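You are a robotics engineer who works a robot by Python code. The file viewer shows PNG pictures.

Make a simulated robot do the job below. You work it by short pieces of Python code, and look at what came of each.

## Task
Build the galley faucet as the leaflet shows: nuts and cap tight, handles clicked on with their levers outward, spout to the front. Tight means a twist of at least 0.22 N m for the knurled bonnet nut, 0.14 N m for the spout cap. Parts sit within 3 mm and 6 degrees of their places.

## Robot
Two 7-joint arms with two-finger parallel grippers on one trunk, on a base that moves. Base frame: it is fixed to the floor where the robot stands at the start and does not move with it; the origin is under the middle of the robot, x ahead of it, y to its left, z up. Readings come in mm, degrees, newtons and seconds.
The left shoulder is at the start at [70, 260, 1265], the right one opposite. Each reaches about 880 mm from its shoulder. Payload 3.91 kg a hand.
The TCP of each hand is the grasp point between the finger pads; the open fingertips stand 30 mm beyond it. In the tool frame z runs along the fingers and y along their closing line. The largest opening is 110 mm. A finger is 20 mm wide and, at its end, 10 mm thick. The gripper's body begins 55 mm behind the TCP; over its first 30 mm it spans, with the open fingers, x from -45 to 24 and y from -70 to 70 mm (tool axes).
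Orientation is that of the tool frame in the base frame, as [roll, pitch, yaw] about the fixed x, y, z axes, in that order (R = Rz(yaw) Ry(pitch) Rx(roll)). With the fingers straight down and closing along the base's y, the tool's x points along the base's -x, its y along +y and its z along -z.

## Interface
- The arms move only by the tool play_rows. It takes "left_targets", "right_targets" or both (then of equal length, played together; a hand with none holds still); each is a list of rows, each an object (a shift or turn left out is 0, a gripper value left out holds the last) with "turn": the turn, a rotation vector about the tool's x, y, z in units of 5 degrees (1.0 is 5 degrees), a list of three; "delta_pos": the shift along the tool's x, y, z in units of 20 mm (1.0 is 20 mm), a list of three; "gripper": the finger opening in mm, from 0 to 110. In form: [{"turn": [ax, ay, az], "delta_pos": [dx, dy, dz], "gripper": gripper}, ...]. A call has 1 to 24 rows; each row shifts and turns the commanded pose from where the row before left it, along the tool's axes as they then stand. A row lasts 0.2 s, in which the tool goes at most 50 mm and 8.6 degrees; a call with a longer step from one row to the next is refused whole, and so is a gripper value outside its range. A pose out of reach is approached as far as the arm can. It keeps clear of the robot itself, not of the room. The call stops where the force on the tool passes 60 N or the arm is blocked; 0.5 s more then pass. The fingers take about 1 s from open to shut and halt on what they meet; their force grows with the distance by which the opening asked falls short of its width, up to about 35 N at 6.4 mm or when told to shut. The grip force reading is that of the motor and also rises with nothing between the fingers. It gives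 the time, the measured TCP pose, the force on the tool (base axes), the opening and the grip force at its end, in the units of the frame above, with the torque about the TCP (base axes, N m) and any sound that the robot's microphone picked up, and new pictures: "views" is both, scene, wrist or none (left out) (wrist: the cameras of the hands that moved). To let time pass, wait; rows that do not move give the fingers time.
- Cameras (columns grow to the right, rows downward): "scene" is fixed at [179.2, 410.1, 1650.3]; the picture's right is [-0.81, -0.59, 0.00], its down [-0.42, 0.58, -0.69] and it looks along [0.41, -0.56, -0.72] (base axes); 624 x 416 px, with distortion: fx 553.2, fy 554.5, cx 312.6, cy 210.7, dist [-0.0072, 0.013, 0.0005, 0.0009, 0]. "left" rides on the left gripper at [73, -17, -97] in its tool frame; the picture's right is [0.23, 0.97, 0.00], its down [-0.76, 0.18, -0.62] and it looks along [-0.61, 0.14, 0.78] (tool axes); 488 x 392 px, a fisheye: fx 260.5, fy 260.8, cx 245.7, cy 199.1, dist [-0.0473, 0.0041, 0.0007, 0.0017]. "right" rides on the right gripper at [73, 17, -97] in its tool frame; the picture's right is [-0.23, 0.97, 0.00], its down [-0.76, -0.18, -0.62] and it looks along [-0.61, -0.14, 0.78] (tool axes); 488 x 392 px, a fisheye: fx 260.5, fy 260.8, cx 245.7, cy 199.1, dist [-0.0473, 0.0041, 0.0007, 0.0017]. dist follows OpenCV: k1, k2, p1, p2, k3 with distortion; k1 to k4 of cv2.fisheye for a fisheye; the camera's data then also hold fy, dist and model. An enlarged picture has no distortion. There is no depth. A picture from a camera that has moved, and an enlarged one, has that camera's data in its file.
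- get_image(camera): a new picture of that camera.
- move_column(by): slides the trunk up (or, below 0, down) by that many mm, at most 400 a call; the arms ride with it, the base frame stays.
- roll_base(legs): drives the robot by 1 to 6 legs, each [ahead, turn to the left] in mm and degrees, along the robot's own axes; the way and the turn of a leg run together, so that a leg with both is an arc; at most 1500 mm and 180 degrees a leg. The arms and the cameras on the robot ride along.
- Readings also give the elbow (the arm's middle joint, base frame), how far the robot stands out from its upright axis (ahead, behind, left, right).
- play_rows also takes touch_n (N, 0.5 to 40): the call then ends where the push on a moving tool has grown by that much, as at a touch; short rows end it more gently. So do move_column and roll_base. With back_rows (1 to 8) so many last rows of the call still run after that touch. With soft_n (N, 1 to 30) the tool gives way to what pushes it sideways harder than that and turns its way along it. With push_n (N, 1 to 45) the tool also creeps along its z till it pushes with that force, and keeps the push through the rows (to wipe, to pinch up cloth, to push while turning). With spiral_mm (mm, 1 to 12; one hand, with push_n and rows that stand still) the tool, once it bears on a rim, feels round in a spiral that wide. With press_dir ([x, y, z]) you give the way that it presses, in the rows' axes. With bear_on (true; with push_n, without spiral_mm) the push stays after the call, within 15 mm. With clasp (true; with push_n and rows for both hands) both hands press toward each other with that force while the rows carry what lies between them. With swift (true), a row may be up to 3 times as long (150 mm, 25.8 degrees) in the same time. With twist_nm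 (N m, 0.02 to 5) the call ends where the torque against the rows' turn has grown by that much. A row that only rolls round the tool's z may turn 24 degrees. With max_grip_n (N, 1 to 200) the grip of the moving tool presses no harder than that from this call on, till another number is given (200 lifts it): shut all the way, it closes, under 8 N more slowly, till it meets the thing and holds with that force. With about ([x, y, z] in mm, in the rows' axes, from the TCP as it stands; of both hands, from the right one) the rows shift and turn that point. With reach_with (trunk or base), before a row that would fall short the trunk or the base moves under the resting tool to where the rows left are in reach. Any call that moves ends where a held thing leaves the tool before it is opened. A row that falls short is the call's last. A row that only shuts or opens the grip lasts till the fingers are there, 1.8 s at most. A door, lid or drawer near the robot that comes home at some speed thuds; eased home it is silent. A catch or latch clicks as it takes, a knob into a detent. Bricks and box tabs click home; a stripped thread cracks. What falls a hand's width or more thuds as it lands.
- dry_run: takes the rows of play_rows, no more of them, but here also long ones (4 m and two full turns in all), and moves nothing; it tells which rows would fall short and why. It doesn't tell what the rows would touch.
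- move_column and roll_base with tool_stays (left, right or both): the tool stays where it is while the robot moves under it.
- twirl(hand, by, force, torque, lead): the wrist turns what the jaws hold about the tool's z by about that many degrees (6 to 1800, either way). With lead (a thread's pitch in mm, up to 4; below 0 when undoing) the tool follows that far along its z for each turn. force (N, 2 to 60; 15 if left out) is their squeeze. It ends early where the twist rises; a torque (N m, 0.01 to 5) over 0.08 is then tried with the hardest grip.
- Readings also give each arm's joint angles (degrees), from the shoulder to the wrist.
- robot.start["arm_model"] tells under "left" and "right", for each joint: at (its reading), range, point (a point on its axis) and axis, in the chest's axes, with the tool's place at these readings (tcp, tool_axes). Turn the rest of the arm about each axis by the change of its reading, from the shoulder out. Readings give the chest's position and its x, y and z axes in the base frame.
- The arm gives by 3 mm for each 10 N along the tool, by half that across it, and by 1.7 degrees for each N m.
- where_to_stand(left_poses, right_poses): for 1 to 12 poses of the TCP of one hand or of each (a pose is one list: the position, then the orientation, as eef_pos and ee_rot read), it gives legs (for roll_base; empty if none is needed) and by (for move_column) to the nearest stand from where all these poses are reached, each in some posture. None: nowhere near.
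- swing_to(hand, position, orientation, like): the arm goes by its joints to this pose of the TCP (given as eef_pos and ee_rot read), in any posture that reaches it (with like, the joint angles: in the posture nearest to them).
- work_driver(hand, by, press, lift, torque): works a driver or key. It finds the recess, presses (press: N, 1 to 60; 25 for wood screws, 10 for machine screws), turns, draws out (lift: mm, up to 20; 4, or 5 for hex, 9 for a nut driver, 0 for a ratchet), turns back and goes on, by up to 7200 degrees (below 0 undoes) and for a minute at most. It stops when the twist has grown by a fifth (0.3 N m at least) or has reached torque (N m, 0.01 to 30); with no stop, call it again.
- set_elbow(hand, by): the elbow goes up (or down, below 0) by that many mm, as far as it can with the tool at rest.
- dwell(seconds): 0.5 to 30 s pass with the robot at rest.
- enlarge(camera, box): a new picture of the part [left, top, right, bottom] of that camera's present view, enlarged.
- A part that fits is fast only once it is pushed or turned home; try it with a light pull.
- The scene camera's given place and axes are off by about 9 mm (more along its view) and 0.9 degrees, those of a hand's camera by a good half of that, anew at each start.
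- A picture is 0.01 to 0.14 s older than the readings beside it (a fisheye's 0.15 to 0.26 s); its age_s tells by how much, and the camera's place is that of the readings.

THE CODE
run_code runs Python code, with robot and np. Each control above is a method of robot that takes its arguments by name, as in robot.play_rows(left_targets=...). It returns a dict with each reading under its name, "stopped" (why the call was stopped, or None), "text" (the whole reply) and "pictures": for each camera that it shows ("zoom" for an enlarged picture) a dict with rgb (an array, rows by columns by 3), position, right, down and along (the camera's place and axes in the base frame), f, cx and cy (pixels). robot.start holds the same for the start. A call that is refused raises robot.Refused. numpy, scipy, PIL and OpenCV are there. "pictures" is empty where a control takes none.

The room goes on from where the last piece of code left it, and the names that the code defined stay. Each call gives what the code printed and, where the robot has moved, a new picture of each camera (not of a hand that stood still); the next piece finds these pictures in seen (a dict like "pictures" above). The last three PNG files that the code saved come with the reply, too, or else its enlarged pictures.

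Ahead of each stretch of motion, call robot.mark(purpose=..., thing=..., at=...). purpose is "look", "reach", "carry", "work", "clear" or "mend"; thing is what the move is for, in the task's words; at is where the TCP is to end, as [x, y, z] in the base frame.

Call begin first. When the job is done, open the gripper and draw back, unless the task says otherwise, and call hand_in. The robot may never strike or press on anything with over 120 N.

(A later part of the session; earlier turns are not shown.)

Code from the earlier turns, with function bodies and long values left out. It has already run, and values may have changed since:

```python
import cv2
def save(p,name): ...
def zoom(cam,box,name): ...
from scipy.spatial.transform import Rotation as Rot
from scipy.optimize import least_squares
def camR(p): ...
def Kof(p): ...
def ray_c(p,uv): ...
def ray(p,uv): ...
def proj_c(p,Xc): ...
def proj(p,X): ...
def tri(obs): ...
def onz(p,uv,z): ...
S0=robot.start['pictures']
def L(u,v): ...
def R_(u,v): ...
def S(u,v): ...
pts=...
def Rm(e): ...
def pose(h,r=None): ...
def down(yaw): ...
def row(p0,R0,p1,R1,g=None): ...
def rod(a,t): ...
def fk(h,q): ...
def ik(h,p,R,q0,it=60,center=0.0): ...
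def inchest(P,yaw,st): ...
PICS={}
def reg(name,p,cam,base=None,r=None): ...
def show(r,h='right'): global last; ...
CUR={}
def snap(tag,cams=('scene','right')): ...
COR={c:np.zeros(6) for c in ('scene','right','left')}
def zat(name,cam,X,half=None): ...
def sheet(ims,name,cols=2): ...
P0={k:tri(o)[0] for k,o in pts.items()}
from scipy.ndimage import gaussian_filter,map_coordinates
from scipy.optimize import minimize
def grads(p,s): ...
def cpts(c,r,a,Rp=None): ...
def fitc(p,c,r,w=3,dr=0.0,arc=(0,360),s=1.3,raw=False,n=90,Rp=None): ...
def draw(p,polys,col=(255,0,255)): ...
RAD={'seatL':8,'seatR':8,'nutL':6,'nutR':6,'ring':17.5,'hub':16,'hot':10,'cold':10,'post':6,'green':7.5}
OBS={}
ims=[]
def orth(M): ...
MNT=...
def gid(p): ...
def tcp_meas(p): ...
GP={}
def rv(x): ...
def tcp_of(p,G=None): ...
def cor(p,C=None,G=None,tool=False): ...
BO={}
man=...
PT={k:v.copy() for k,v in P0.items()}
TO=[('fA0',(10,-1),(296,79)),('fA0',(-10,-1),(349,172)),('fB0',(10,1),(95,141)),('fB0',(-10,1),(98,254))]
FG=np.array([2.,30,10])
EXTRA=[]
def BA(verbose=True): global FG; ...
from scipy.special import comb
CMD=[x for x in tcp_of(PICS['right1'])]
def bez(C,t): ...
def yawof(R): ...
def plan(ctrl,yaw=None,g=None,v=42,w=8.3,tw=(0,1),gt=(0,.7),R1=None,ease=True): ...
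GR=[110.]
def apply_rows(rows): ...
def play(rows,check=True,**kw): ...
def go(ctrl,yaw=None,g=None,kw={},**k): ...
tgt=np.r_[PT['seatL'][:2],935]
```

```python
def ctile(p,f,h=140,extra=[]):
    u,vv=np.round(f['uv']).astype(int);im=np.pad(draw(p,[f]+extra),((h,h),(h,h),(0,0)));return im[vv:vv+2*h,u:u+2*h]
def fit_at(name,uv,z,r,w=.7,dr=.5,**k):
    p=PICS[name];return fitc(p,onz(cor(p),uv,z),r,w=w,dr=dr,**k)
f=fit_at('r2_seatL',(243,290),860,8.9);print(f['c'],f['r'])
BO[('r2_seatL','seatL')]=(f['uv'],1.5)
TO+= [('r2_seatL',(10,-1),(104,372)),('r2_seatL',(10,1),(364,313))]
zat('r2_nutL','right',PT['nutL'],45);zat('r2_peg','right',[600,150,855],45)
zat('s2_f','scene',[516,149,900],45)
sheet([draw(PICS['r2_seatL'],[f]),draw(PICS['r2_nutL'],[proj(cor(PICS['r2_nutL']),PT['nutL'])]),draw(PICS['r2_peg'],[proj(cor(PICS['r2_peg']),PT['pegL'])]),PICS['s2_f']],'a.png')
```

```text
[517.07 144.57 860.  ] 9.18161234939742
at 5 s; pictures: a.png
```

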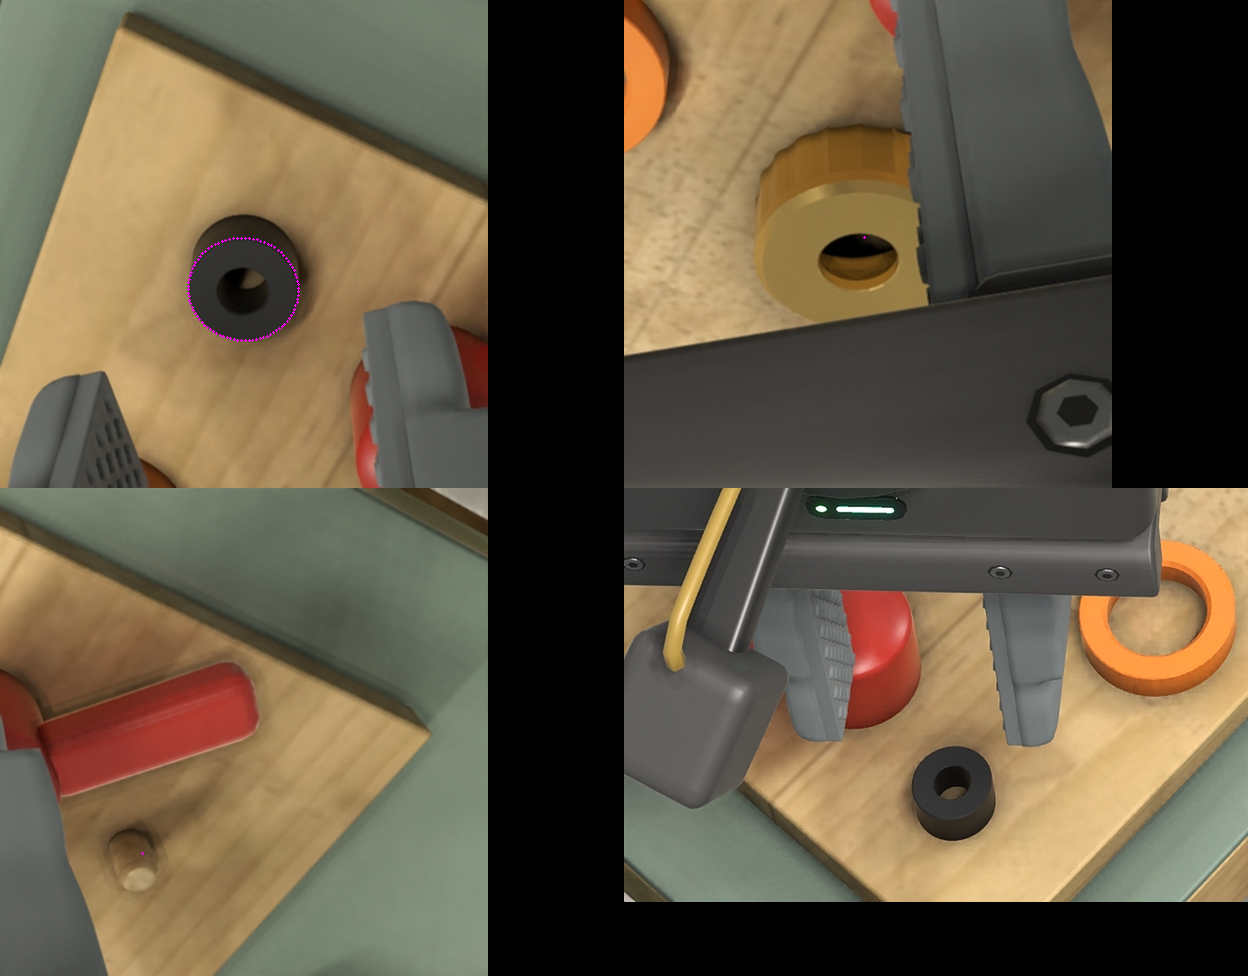

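```python
BO[('r2_nutL','nutL')]=(np.array([234,261.]),2.5)
BO[('r2_peg','pegL')]=(np.array([139,389.]),2.5)
ST=[('s2_f','right2',(10,-1),(383,257)),('s2_f','right2',(10,1),(219,253))]
def e_st(C,fg,G,P):
    r=[]
    for n,h,(xx,sy),uv in ST:
        x,R=tcp_of(PICS[h],G);X=x+R@np.array([np.sign(xx)*fg[2],sy*(PICS[h]['open']/2+fg[0]),fg[1]])
        r.append((proj(cor(PICS[n],C,G),X)[0]-uv)/2)
    return np.concatenate(r)
EXTRA.append(e_st)
EXTRA.append(lambda C,fg,G,P:(np.linalg.norm(P['hot']-P['cold'])-203.2)/1.0)
BA()
for k in PT: print(k,PT[k])
p=PICS['right2'];print(tcp_of(p)[0],p['tcp'],tcp_meas(p)[0]*2-p['tcp'],CMD[0],e_st(COR,FG,GP,PT))
x,R=tcp_of(p);print('seat in tool',R.T@(PT['seatL']-x))
```

```text
cost 26.1 n 188 {'scene': array([-2.45, -2.52, -2.94,  0.16, -0.15, -0.41]), 'right': array([ 4.5 ,  0.25, -9.19, -0.11, -0.04,  0.55]), 'left': array([ 0.56, -0.54,  1.17, -0.23, -0.03, -0.02])} FG [ 0.92 30.07  9.91]
right cam in tool [  77.66   22.94 -104.65]
seatL [515.12 150.02 871.25]
nutL [565.48  76.21 876.99]
red [555.07 137.95 880.38]
ring [506.83  89.06 868.99]
hub [590.52  15.18 885.37]
hot [690.59  52.85 926.52]
post [684.07 -48.53 944.43]
cold [ 677.6  -149.71  926.51]
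stem1 [508.58  30.96 912.44]
stem2 [504.47 -26.34 912.45]
green [500.48 -85.61 891.98]
blue [ 500.91 -145.22  880.39]
cap [ 493.79 -224.19  881.8 ]
nutR [ 550.41 -191.37  876.99]
seatR [ 554.07 -237.27  871.23]
screwHF [661.7   94.1  862.96]
screwCF [ 644.43 -188.34  862.95]
pegL [593.85 128.61 872.18]
b1 [ 459.87 -248.51  858.86]
b2 [ 605.44 -258.49  861.46]
[517.23 149.75 934.99] [518.4 149.  935.4] [516.51 149.78 934.71] [516.3  149.31 935.  ] [ 0.38 -0.52 -0.55 -0.32]
seat in tool [ 1.64 -1.67 63.74]
at 5 s; pictures: none, as the robot has not moved
```

```python
EXTRA.pop()
RO={}  # apparent radius ratios: same radius in every picture
f2=fit_at('s2_f',(953-624,780-488),871,8.8);print(f2['c'],f2['r']);BO[('s2_f','seatL')]=(f2['uv'],1.0)
RO['seat']=[('r2_seatL','seatL',f['ratio'],.05),('s2_f','seatL',f2['ratio'],.08),('s1_seatR','seatR',OBS[('s1_seatR','seatR')]['ratio'],.08)]
def e_ro(C,fg,G,P):
    out=[]
    for l in RO.values():
        r=np.array([ra*np.linalg.norm(P[k]-cor(PICS[n],C,G)['position']) for n,k,ra,s in l]);s=np.array([x[3] for x in l])
        out.append((r-np.average(r,weights=1/s**2))/s)
    return np.concatenate(out)
EXTRA.append(e_ro)
BA()
for k in ('seatL','hot','cold','post','b1','b2','screwHF'): print(k,PT[k])
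print(e_ro(COR,FG,GP,PT),np.linalg.norm(PT['hot']-PT['cold']))
x,R=tcp_of(PICS['right2']);print('seat in tool',R.T@(PT['seatL']-x))
```

```text
[515.31 150.11 871.  ] 8.913623418945747
cost 26.7 n 192 {'scene': array([-2.6 , -2.03, -2.58,  0.19, -0.14, -0.4 ]), 'right': array([ 4.55,  0.31, -9.3 , -0.09, -0.05,  0.56]), 'left': array([ 0.52, -0.6 ,  1.19, -0.23, -0.05, -0.01])} FG [ 0.94 30.06  9.91]
right cam in tool [  77.67   22.99 -104.76]
seatL [515.12 150.   871.17]
hot [690.43  52.76 926.55]
cold [ 677.44 -149.69  926.55]
post [683.92 -48.57 944.45]
b1 [ 459.82 -248.56  858.8 ]
b2 [ 605.36 -258.56  861.44]
screwHF [661.62  93.99 862.95]
[-0.43  0.73 -0.04] 202.8716757858706
seat in tool [ 1.6  -1.63 63.87]
at 5 s; pictures: none, as the robot has not moved
```

```python
def toolvec(v): return CMD[1].apply(v)
tgt=CMD[0]+toolvec([1.6,-1.6,0]);tgt[2]=895.5
r=go([np.r_[tgt[:2],915],tgt],v=14,kw=dict(touch_n=5))
snap('3')
def zt(name,Xt,half=45):
    x,R=tcp_of(CUR['right']);return zat(name,'right',x+R@np.array(Xt,float),half)
p=zt('r3',[0,0,26]);q=cor(p,tool=True)
f=fitc(q,[0,0,24.3],8.85,w=3,dr=.6,raw=True);print(f['c'],f['r'])
s=zat('s3','scene',PT['seatL'],35)
sheet([draw(p,[f]),s],'a.png')
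```

```text
5 rows
t 6.8 stop None pos [516.0, 150.5, 895.9] rot [179.9, 0.1, 125.2] F [0.6, 1.0, 0.4] T [0.01, 0.0, 0.0] open 33.7 gf 0.1 q [93.0, 6.9, -117.8, 89.9, -62.7, 2.9, -107.1]
   right joints allow a turn about the tool's z of : [280.0, -80.0]
cmd [514.08 149.7  895.5 ] yaw 125.0 meas-cmd [1.92 0.8  0.4 ] [-0.02 -0.14  0.2 ]
[ 0.83  0.86 24.3 ] 8.683754802887597
at 7 s; pictures: scene, right, a.png
```

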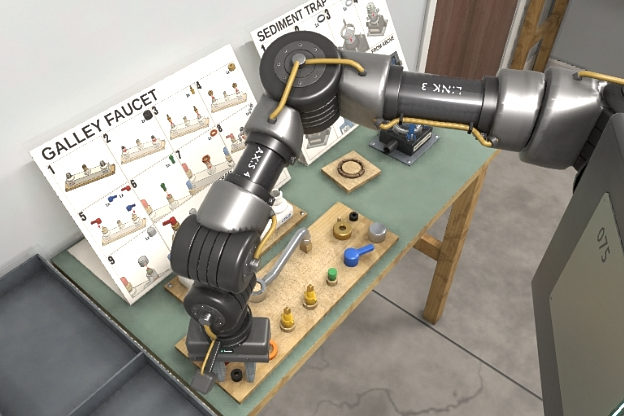

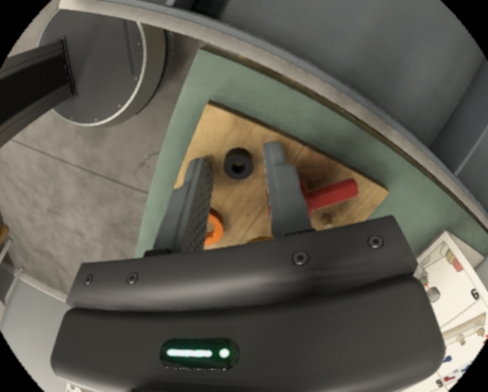

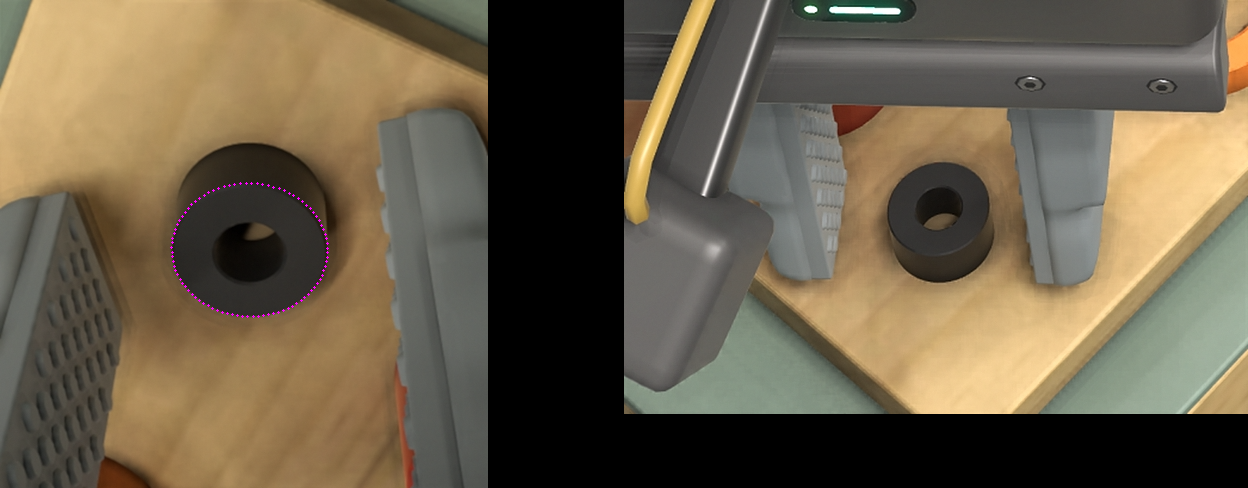

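```python
BO[('r3','seatL')]=(f['uv'],1.5);RO['seat'].append(('r3','seatL',f['ratio'],.04))
TO+=[('r3',(10,-1),(72,192)),('r3',(10,1),(379,122))]
ST+=[('s3','right3',(10,-1),(1035-624,283)),('s3','right3',(10,1),(832-624,278))]
BA()
x,R=tcp_of(PICS['right3']);print('seat in tool',R.T@(PT['seatL']-x),x,PT['hot'])
# seat height from its lower edge
q=cor(PICS['s3']);ims=[]
print([ (h,proj(q,PT['seatL']-[0,0,h]+8.8*np.array([-.73,.68,0]))[0]) for h in (9,10,11)])
r=play([{'gripper':0}],check=False,max_grip_n=14)
snap('4');p=zt('r4',[0,0,26]);f=fitc(cor(p,tool=True),[0,0,24.3],8.75,w=3,dr=.6,raw=True);print(f['c'],f['r'])
sheet([draw(p,[f]),zat('s4','scene',PT['seatL'],35)],'a.png')
```

```text
cost 33.8 n 209 {'scene': array([-3.72, -1.57, -2.38,  0.22, -0.07, -0.4 ]), 'right': array([ 4.74,  0.45, -9.1 , -0.06, -0.14,  0.57]), 'left': array([ 0.18, -0.64,  1.96, -0.25, -0.07,  0.  ])} FG [ 0.85 30.05  9.95]
right cam in tool [  77.4    23.13 -104.71]
seat in tool [-1.02  0.25 26.74] [514.93 150.3  896.3 ] [691.18  52.13 925.44]
[(9, array([323.82, 280.3 ])), (10, array([324.36, 283.01])), (11, array([324.9 , 285.72]))]
t 8.4 stop None pos [516.8, 149.8, 897.0] rot [179.9, 0.2, 125.2] F [-0.4, 0.7, 0.4] T [0.0, 0.01, -0.01] open 16.7 gf 13.9 q [93.0, 7.0, -117.8, 89.8, -62.7, 3.0, -107.2]
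   left_mean force : [0.01, 0.04, 0.12]
   right_mean force : [-0.24, 0.11, -0.06]
   right joints allow a turn about the tool's z of : [280.0, -80.0]
cmd [514.08 149.7  895.5 ] yaw 125.0 meas-cmd [2.72 0.1  1.5 ] [-0.11 -0.2   0.2 ]
[ 0.41 -0.04 24.3 ] 8.742508491393489
at 8 s; pictures: scene, right, a.png
```

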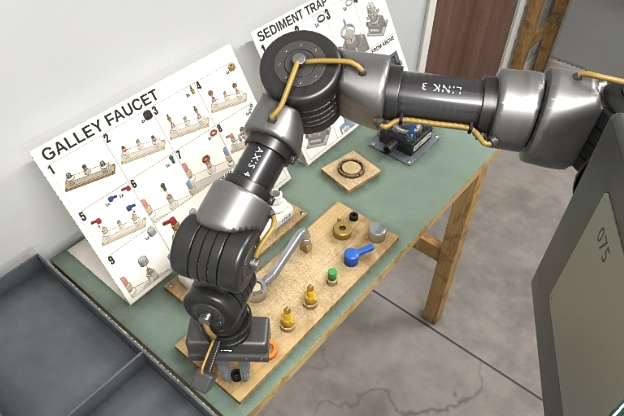

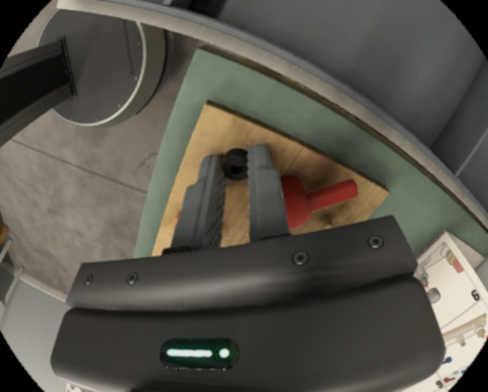

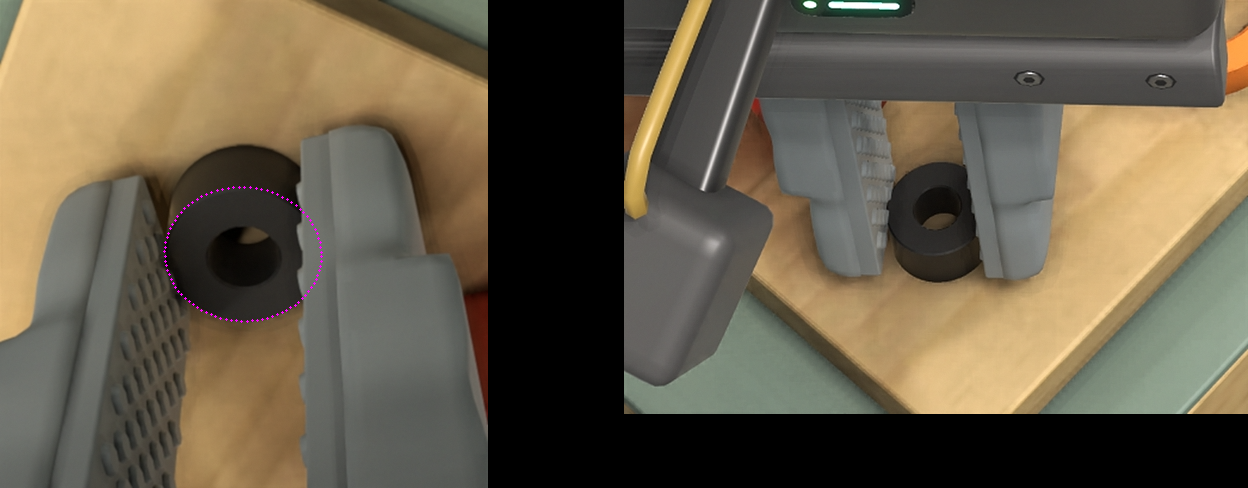

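```python
BO[('r4','seatLg')]=(f['uv'],1.5);PT['seatLg']=PT['seatL'].copy()
def intool(X,n,G=None):
    x,R=tcp_of(PICS[n],G);return R.T@(X-x)
EXTRA.append(lambda C,fg,G,P:np.r_[(P['seatLg'][2]-P['seatL'][2])/.1,intool(P['seatLg'],'r4',G)[1]/.15])
TO+=[('r4',(10,-1),(141,176)),('r4',(10,1),(301,139))]
tgt=np.r_[PT['hot'][:2]-[1,.3],978]
robot.mark(purpose='carry',thing='black seat (hot side)',at=[tgt[0],tgt[1],958])
r=go([CMD[0]+[0,0,110],tgt+[0,0,55],tgt],v=36)
snap('5');p=zt('r5',[0,0,36]);s=zat('s5','scene',PT['hot']+[0,0,12],35)
sheet([draw(p,[proj(cor(p),cpts(PT['hot'],9.6,np.arange(0,6.28,.1)))]),s],'a.png')
```

```text
10 rows
t 10.8 stop None pos [692.1, 51.6, 979.2] rot [180.0, 0.1, 125.2] F [-0.2, -0.4, 0.2] T [0.02, 0.03, 0.01] open 16.7 gf 14.1 q [101.7, 18.1, -124.9, 69.7, -64.0, 20.8, -137.0]
   right joints allow a turn about the tool's z of : [320.0, -40.0]
cmd [690.18  51.83 978.  ] yaw 125.0 meas-cmd [ 1.92 -0.23  1.2 ] [-0.08 -0.06  0.2 ]
at 11 s; pictures: scene, right, a.png
```

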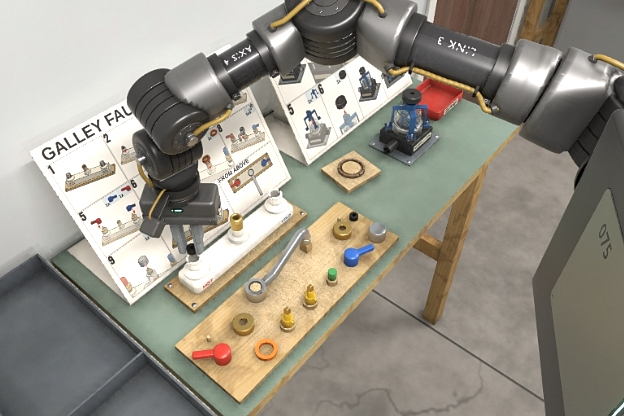

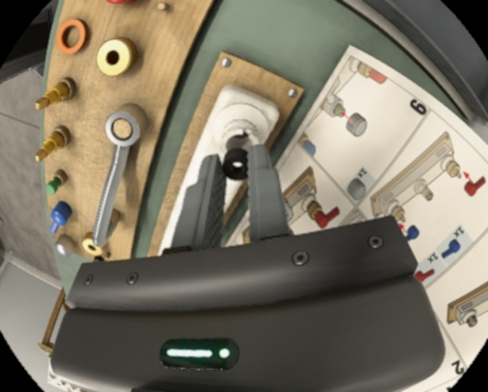

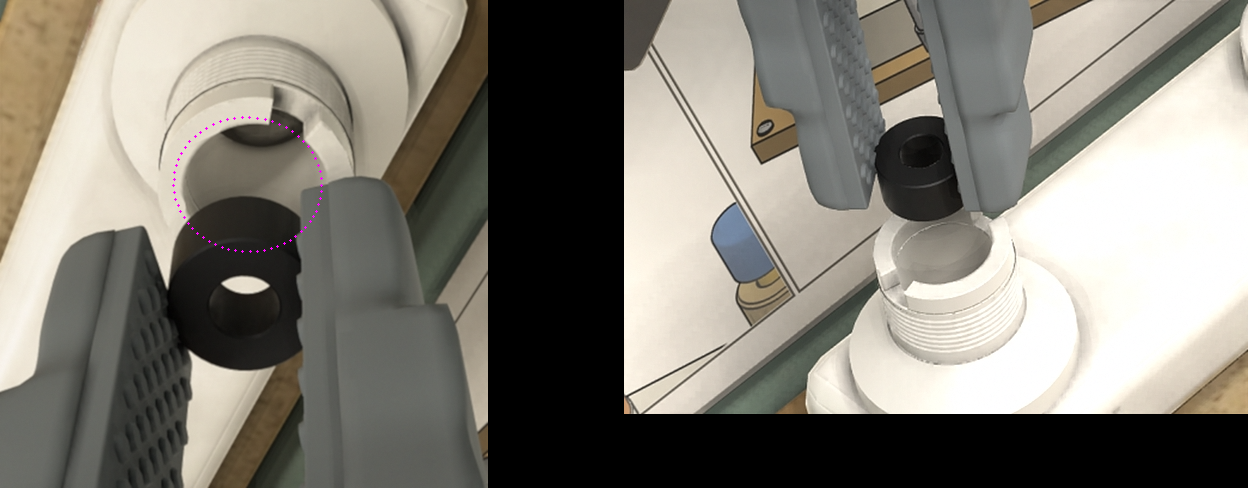

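```python
p=zt('r5',[0,0,44],32);q=cor(p,tool=True);ht=intool(PT['hot'],'r5');print(ht)
fi=fitc(q,ht,9.6,w=2,dr=.5,raw=True,arc=[(-95,10),(45,80)]);fo=fitc(q,fi['c'],13.2,w=.6,dr=.6,raw=True,arc=[(-105,-50),(-50,10),(45,80)])
print(fi['c'],fi['r'],fo['c'],fo['r'])
ims=[draw(p,[fi,fo])]
for k,X in (('hub',PT['hub']),('nutL',PT['nutL']),('ring',PT['ring']),('scr',PT['screwHF']+[25,0,0]),('stems',(PT['stem1']+PT['stem2'])/2)):
    p=zat('r5_'+k,'right',X,45 if k in('scr','stems') else 30);ims.append(draw(p,[proj(cor(p),list(PT.values()))]))
sheet(ims,'a.png',3)
```

```text
[ 0.44 -0.14 53.45]
[-0.6   0.71 53.45] 9.539818099678335 [-0.26  0.7  53.45] 12.739115790010164
at 11 s; pictures: a.png
```

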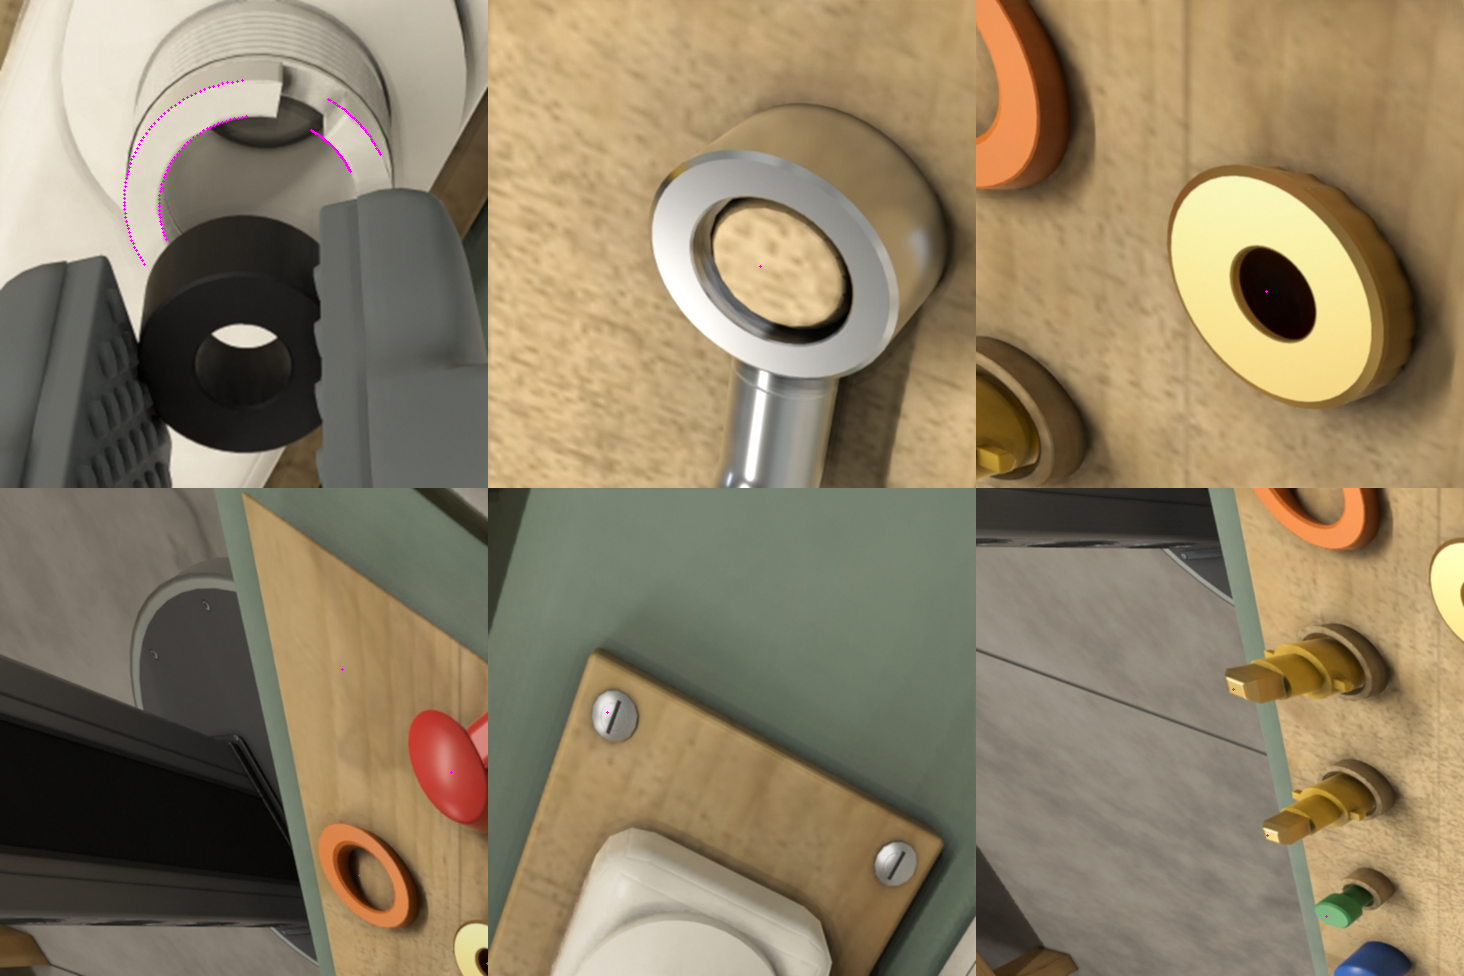

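```python
BO[('r5','hot')]=((fi['uv']+fo['uv'])/2,1.5)
RO['bore']=[('r5','hot',fi['ratio'],.08),('s1_hot','hot',OBS[('s1_hot','hot')]['ratio'],.08),('s1_cold','cold',OBS[('s1_cold','cold')]['ratio'],.08)]
f1=fit_at('r5_hub',(284,268),PT['hub'][2],17,dr=1);f2=fit_at('r5_nutL',(296,290),PT['nutL'][2],17,dr=1);print(f1['r'],f2['r'])
BO[('r5_hub','hub')]=(f1['uv'],2);BO[('r5_nutL','nutL')]=(f2['uv'],2)
BO[('r5_scr','screwHF')]=(np.array([126,227.]),2.5)
for k,uv in (('stem1',(261,198)),('stem2',(295,346)),('green',(355,423))): BO[('r5_stems',k)]=(np.array(uv,float),2)
BO[('s1_stem1','stem1')]=(np.array([301,613-414.]),2);BO[('s1_stem2','stem2')]=(np.array([938-624,616-414.]),2)
ST+=[('s5','right5',(10,-1),(968-624,210)),('s5','right5',(10,1),(867-624,208))]
BA()
print('hot in tool',intool(PT['hot'],'r5'),'seat',intool(PT['seatLg'],'r4'),PT['hot'],PT['cold'],PT['seatL'],tcp_of(PICS['r5'])[0])
zs=intool(PT['seatLg'],'r4')[2]
q=cor(PICS['r5'],tool=True);f=fitc(q,[-1,0,zs],8.8,w=1.5,dr=.4,raw=True,arc=(130,400));print('seat top',f['c'],f['r'])
fb=fitc(q,f['c']+[0,0,10],f['r'],w=1,raw=True,arc=(-70,40));print('bottom',fb['c'])
sheet([draw(PICS['r5'],[f,fb]),draw(PICS['r5_hub'],[f1]),draw(PICS['r5_nutL'],[f2])],'a.png',3)
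```

```text
17.697060267996285 16.426579002481347
cost 40.8 n 254 {'scene': array([-1.89, -0.69, -3.43,  0.3 , -0.18, -0.34]), 'right': array([ 5.07,  0.24, -9.57, -0.15, -0.21,  0.48]), 'left': array([ 0.42, -0.43,  1.56, -0.35, -0.08, -0.01])} FG [ 0.95 30.05  9.98]
right cam in tool [  77.76   23.55 -104.94]
hot in tool [-0.39  0.77 53.36] seat [-0.91 -0.13 26.48] [692.    51.98 925.66] [ 678.92 -151.15  925.66] [516.14 149.61 869.72] [691.09  51.9  979.02]
seat top [-0.93 -0.31 26.48] 8.943716887662571
bottom [-1.07 -0.29 36.48]
at 11 s; pictures: a.png
```

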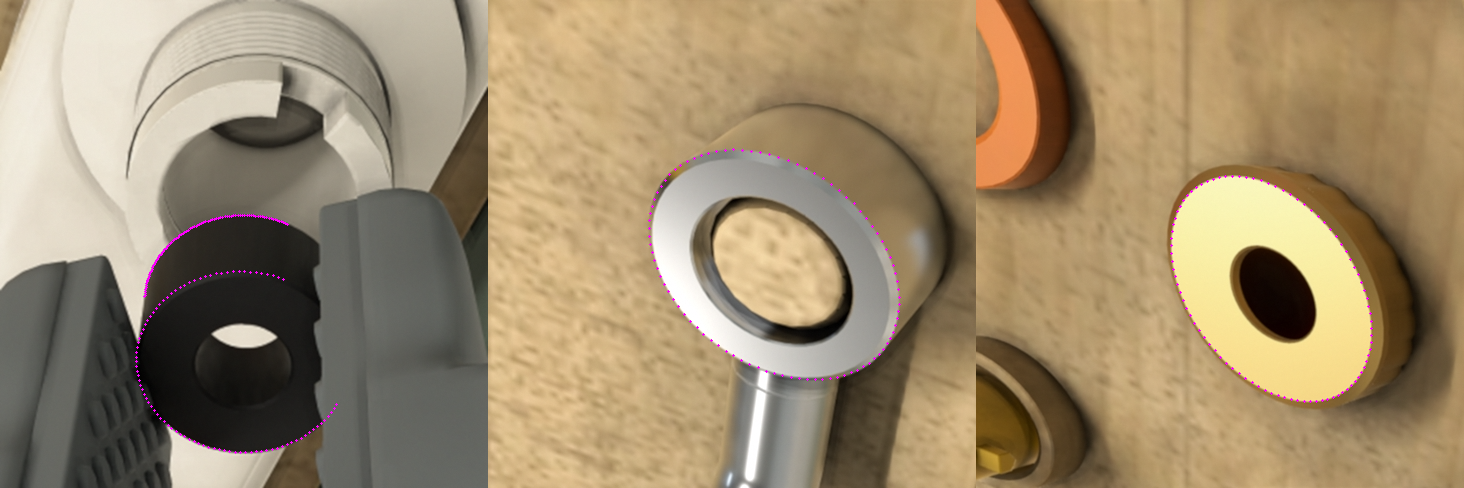

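```python
a=CMD[0]+toolvec([.68,1.06,8]);b=CMD[0]+toolvec([.68,1.06,21.8])
r=go([a,a,b],v=7,kw=dict(touch_n=3))
snap('6');sheet([zt('r6',[0,0,32],32),zat('s6','scene',PT['hot'],30)],'a.png')
```

```text
5 rows
t 12.6 stop stopped in row 5 (right hand): the force on the tool changed by as much as was asked; the commanded pose now lies on the row's line, as far along as the tool got pos [692.3, 53.7, 960.2] rot [180.0, 0.1, 125.0] F [-0.7, 0.0, 0.0] T [-0.02, -0.03, 0.02] open 16.7 gf 13.2 q [99.6, 17.6, -125.3, 68.5, -62.7, 19.8, -137.2]
   right joints allow a turn about the tool's z of : [320.0, -40.0]
   stopped in row 5 (right hand) : the force on the tool changed by as much as was asked; the commanded pose now lies on the row's line, as far along as the tool got
clock: 12.6
left_eef_pos: [455.5, 485.2, 1107.2]
left_ee_rot: [-180.0, 0.0, -154.9]
left_force: [-0.9, 0.0, 0.0]
left_torque: [0.04, 0.01, -0.01]
left_opening: 110.0
left_finger_force: 0.1
left_joint angles: [110.5, 24.4, -109.6, 78.0, -83.4, 20.4, 141.5]
left_elbow: [219.4, 529.9, 1383.8]
right_eef_pos: [692.3, 53.7, 960.2]
right_ee_rot: [180.0, 0.1, 125.0]
right_force: [-0.7, 0.0, 0.0]
right_torque: [-0.02, -0.03, 0.02]
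right_opening: 16.7
right_finger_force: 13.2
right_joint angles: [99.6, 17.6, -125.3, 68.5, -62.7, 19.8, -137.2]
right_elbow: [560.8, -128.6, 1313.6]
right joints allow a turn about the tool's z of: [320.0, -40.0]
trunk travel left (down, up): [-778.0, 162.0]
robot x, y, heading: [16.3, 4.6, 25.2]
stands out: [694.0, 284.0, 471.0, 435.0]
chest position: [14.9, 2.9, 1268.0]
chest axes: [[0.9054, 0.4245, -0.0001], [-0.4245, 0.9054, 0.0], [0.0001, 0.0001, 1.0]]
stopped in row 5 (right hand): the force on the tool changed by as much as was asked; the commanded pose now lies on the row's line, as far along as the tool got
cmd [690.66  53.   956.2 ] yaw 125.0 meas-cmd [1.64 0.7  4.  ] [-0.08 -0.06 -0.  ]
at 13 s; pictures: scene, right, a.png
```

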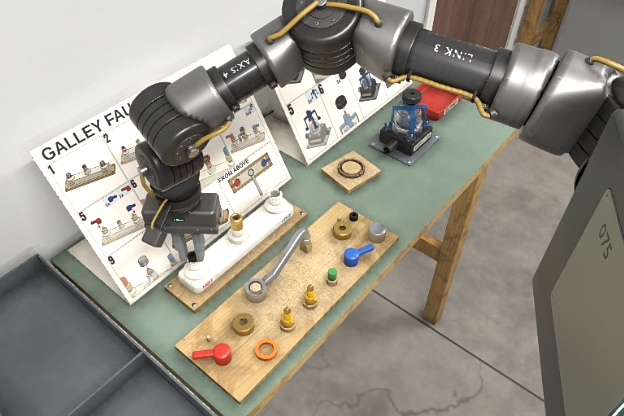

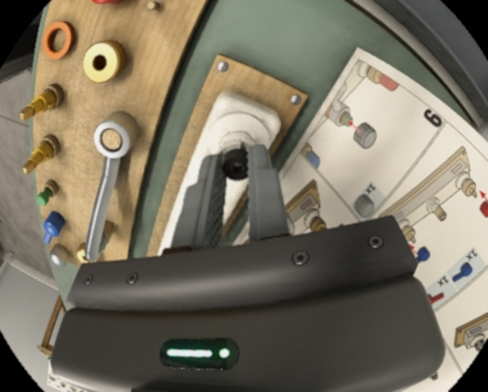

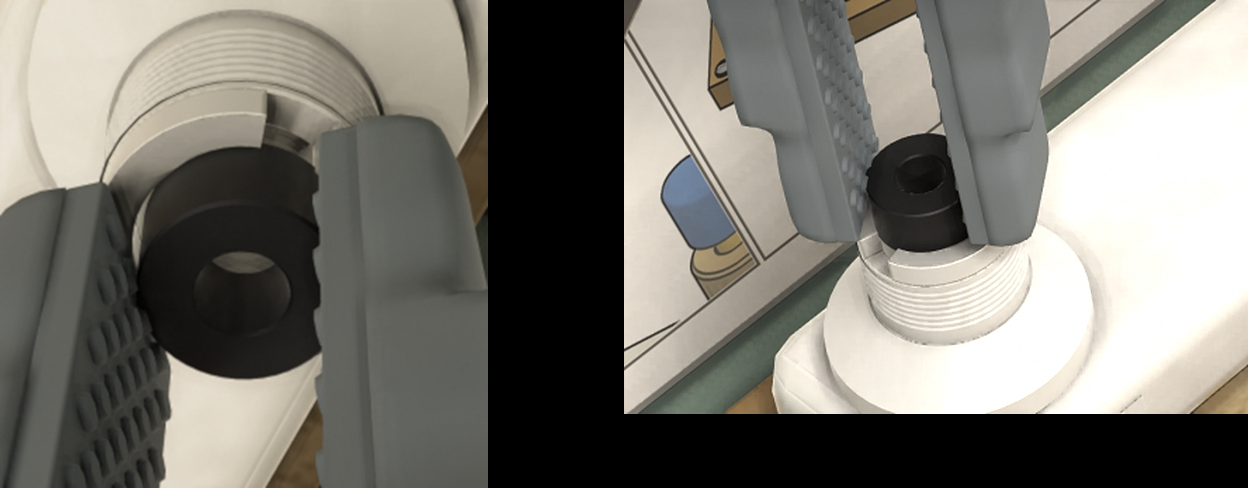

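```python
p=PICS['r6'];q=cor(p,tool=True)
f=fitc(q,[-1,0,zs],8.94,w=2.5,raw=True,arc=(130,400));print('seat top (old z)',f['c'])
fh=fitc(q,f['c'],4.1,w=1,dr=.4,raw=True);print('hole',fh['c'],fh['r'])
fb=fitc(q,f['c']+[0,0,10],8.94,w=1.5,raw=True,arc=(-70,40));print('bottom',fb['c'])
print('tcp',tcp_of(p)[0],p['tcp'],tcp_meas(p)[0]*2-p['tcp'])
for z in (34,35,36):
    fo=fitc(q,[-1,0,z],12.74,w=2,raw=True,arc=[(-60,-25),(-25,12)]);print(fo['c'])
ims=[draw(p,[f,fb,fo,fh])]
for k,X in (('hub',PT['hub']),('nutL',PT['nutL']),('scr',PT['screwHF']+[25,0,0])):
    p=zat('r6_'+k,'right',X,45 if k in('scr','stems') else 30);ims.append(draw(p,[proj(cor(p),list(PT.values()))]))
f1=fitc(PICS['r6_hub'],PT['hub'],17.7,w=2.5);f2=fitc(PICS['r6_nutL'],PT['nutL'],16.43,w=2.5)
ims[1]=draw(ims[1],[f1]);ims[2]=draw(ims[2],[f2])
sheet(ims,'a.png')
```

```text
seat top (old z) [-0.96 -0.28 26.48]
hole [-1.06 -0.28 26.48] 4.0594600313497
bottom [-1.47 -0.61 36.48]
tcp [691.61  53.02 959.26] [692.3  53.7 960.2] [690.91  52.33 958.32]
[-1.03 -0.66 34.  ]
[-1.5  -0.85 35.  ]
[ 0.82  0.18 36.  ]
at 13 s; pictures: a.png
```

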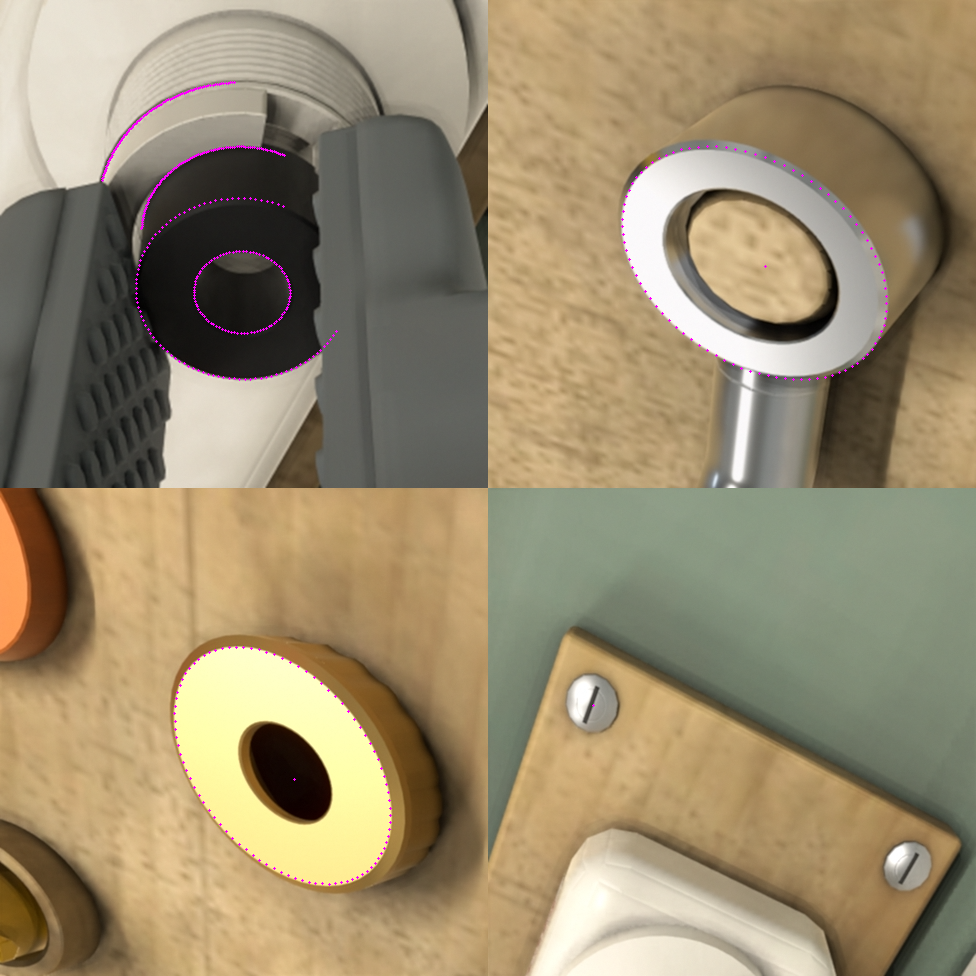

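```python
BO[('r6_hub','hub')]=(f1['uv'],2);BO[('r6_nutL','nutL')]=(f2['uv'],1.5)
BO[('r6_scr','screwHF')]=(np.array([104,215.]),2);BO[('r6_scr','screwHB')]=(np.array([419,378.]),2);BO[('r5_scr','screwHB')]=(np.array([407,376.]),2)
PT['screwHB']=onz(cor(PICS['r5_scr']),(407,376),PT['screwHF'][2])
EXTRA.append(lambda C,fg,G,P:(P['screwHB'][2]-P['screwHF'][2])/.2)
ST+=[('s6','right6',(10,-1),(969-624,243)),('s6','right6',(10,1),(857-624,241))]
BA()
ht=intool(PT['hot'],'r6');print('hot in tool',ht,'seat',intool(PT['seatLg'],'r4'),tcp_of(PICS['r6'])[0],tcp_of(PICS['r5'])[0],PT['hot'])
p=PICS['r6'];q=cor(p,tool=True);A=np.arange(0,6.28,.08)
s=PICS['s6']
x,R=tcp_of(p)
big=lambda im:cv2.resize(im,None,fx=1.5,fy=1.5,interpolation=cv2.INTER_CUBIC)
sheet([big(draw(p,[proj(q,cpts(ht,12.74,A)),proj(q,cpts(ht,9.54,A))])),big(draw(s,[proj(cor(s),cpts(PT['hot'],12.74,A)),proj(cor(s),cpts(x+R@[-1,-.3,26.5],8.9,A)),proj(cor(s),cpts(x+R@[-1,-.3,36.5],8.9,A))])[:,100:560])],'a.png')
```

```text
cost 44.9 n 275 {'scene': array([-2.41, -0.42, -2.59,  0.3 , -0.15, -0.33]), 'right': array([ 4.93,  0.22, -9.18, -0.13, -0.17,  0.51]), 'left': array([ 0.33, -0.6 ,  1.57, -0.35, -0.08,  0.  ])} FG [ 0.87 30.05  9.97]
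right cam in tool [  77.58   23.36 -104.62]
hot in tool [-0.5  -0.79 33.19] seat [-0.82 -0.13 26.37] [691.99  52.94 958.89] [690.74  52.03 979.29] [691.69  52.   925.7 ]
at 13 s; pictures: a.png
```

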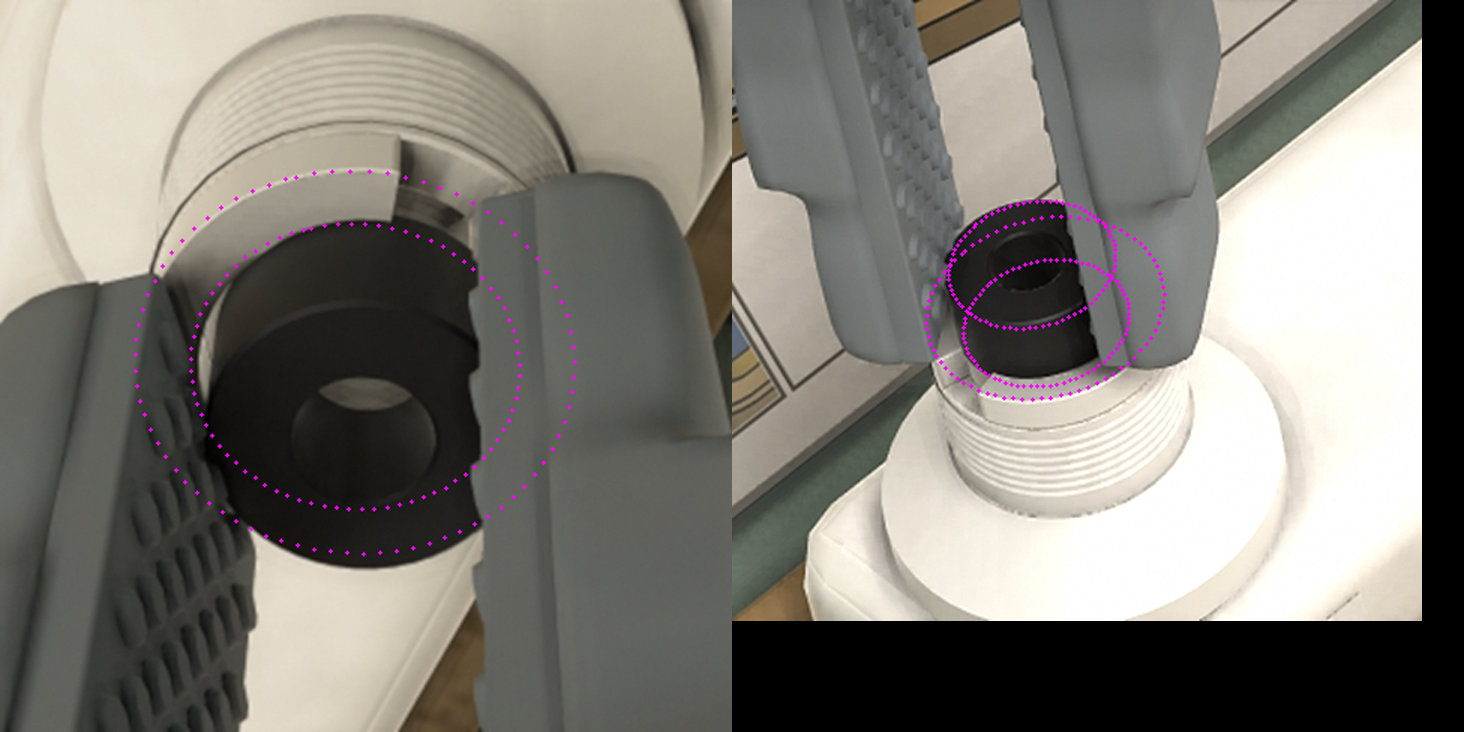

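```python
def sync(n): CMD[0]=tcp_of(PICS[n])[0].copy()
sync('r6')
robot.mark(purpose='clear',thing='black seat (hot side)',at=(CMD[0]+[0,0,40]).tolist())
r=play([{'gripper':34},{'delta_pos':[0,0,-.6]},{'delta_pos':[0,0,-1.2]},{'delta_pos':[0,0,-.9]}],check=False)
snap('7');sheet([zat('r7','right',PT['hot']-[0,0,8],28),zat('s7','scene',PT['hot'],25)],'a.png')
```

```text
t 14.4 stop None pos [692.2, 52.9, 1014.2] rot [180.0, 0.1, 125.0] F [-0.3, -0.8, -0.5] T [0.01, -0.01, -0.04] open 33.6 gf 0.0 q [105.2, 18.2, -124.2, 70.6, -66.7, 22.9, -137.2]
   right joints allow a turn about the tool's z of : [310.0, -40.0]
cmd [ 691.99   52.94 1012.89] yaw 125.0 meas-cmd [ 0.21 -0.04  1.31] [-0.08 -0.06 -0.  ]
at 14 s; pictures: scene, right, a.png
```

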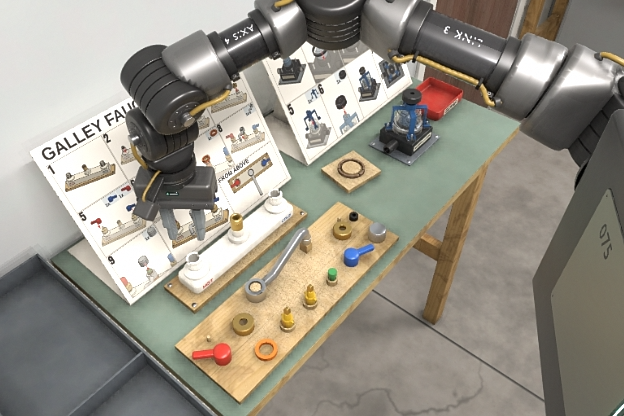

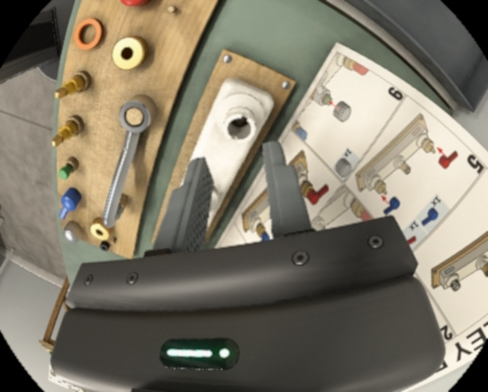

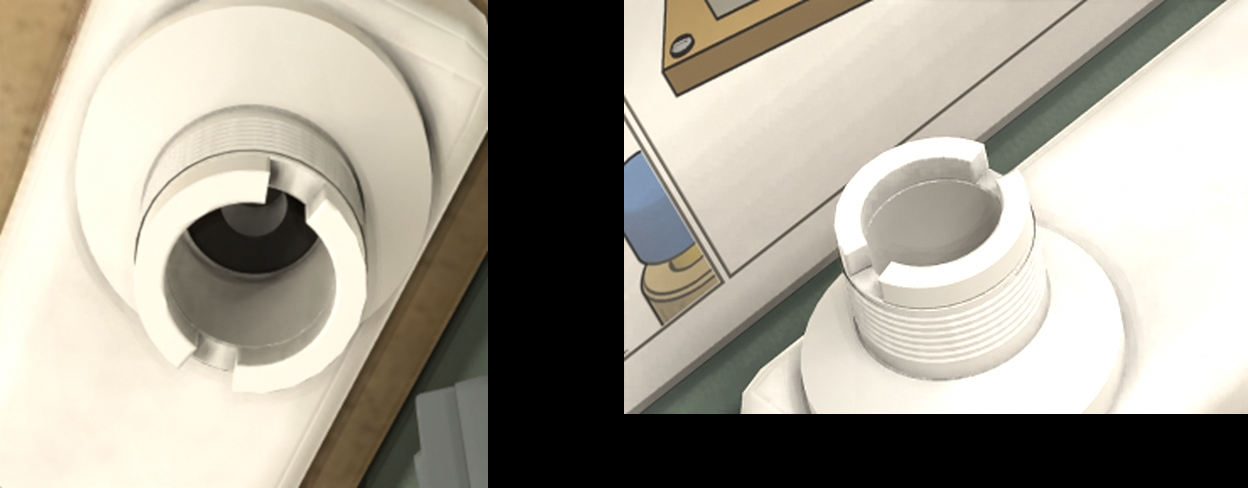

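```python
p=PICS['r7'];q=cor(p)
fi=fitc(p,PT['hot'],9.54,w=2,dr=.3);fo=fitc(p,fi['c'],12.74,w=.5,dr=.3);print(fi['c'],fi['r'],fo['c'],fo['r'])
BO[('r7','hot')]=((fi['uv']+fo['uv'])/2,1.0)
z=PT['hot'][2]
c=[onz(q,uv,z) for uv in ((270,170),(326,191),(178,366),(232,389),(267,202),(307,218),(197,344),(236,362))]
d=(c[0]+c[1]-c[2]-c[3]);print('slot dir',np.degrees(np.arctan2(d[1],d[0])),'width',np.linalg.norm(c[0]-c[1]),np.linalg.norm(c[4]-c[5]),np.linalg.norm(c[2]-c[3]),np.linalg.norm(c[6]-c[7]))
for dz in (22,25,28): print(dz,proj(q,fi['c']-[0,0,dz]),proj(q,fi['c']-[0,0,dz]+8.9*np.array([.57,-.82,0])))
for k,r_ in (('hub',17.7),('nutL',16.43)):
    p=zat('r7_'+k,'right',PT[k],30);f=fitc(p,PT[k],r_,w=2.5);BO[('r7_'+k,k)]=(f['uv'],2)
BA();sync('r7');print(PT['seatR'],PT['nutR'],PT['cap'])
tgt=np.r_[PT['seatR'][:2],925]
robot.mark(purpose='reach',thing='black seat (cold side)',at=[tgt[0],tgt[1],896])
r=go([CMD[0]+[-60,-60,15],tgt+[0,0,120],tgt],105)
snap('8');p=zat('r8','right',PT['seatR'],55);f=fitc(p,PT['seatR'],8.94,w=3,arc=(170,400));print(f['c'],intool(f['c'],'r8'))
sheet([draw(p,[f]),zat('s8','scene',PT['seatR']+[0,0,10],35)],'a.png')
```

```text
[692.57  51.5  925.7 ] 9.54286864115674 [692.55  51.57 925.7 ] 12.951920892329099
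slot dir 86.4778736665334 width 6.423477909827297 4.676586637845883 6.767083621601541 4.913307206194162
22 [[252.28 211.2 ]] [[269.91 279.57]]
25 [[252.63 201.86]] [[270.06 269.75]]
28 [[252.97 192.71]] [[270.22 260.13]]
cost 46.8 n 287 {'scene': array([-2.03, -1.15, -3.35,  0.28, -0.17, -0.33]), 'right': array([ 4.95,  0.19, -9.3 , -0.15, -0.17,  0.51]), 'left': array([ 0.39, -0.37,  1.35, -0.36, -0.07, -0.  ])} FG [ 0.89 30.06  9.97]
right cam in tool [  77.67   23.4  -104.69]
[ 555.2  -239.09  869.89] [ 551.18 -192.6   876.39] [ 494.41 -225.29  881.15]
11 rows
t 17.3 stop None pos [555.0, -238.5, 926.5] rot [179.9, -0.2, 105.1] F [0.2, -0.5, -0.5] T [0.0, 0.0, 0.01] open 33.6 gf 0.1 q [102.9, 68.0, -125.9, 118.9, -66.3, -7.0, -122.1]
   right joints allow a turn about the tool's z of : [290.0, -50.0]
cmd [ 555.2  -239.09  925.  ] yaw 105.0 meas-cmd [-0.2   0.59  1.5 ] [ 0.22 -0.04  0.1 ]
[ 554.84 -238.75  869.89] [ 0.12  0.27 56.  ]
at 17 s; pictures: scene, right, a.png
```

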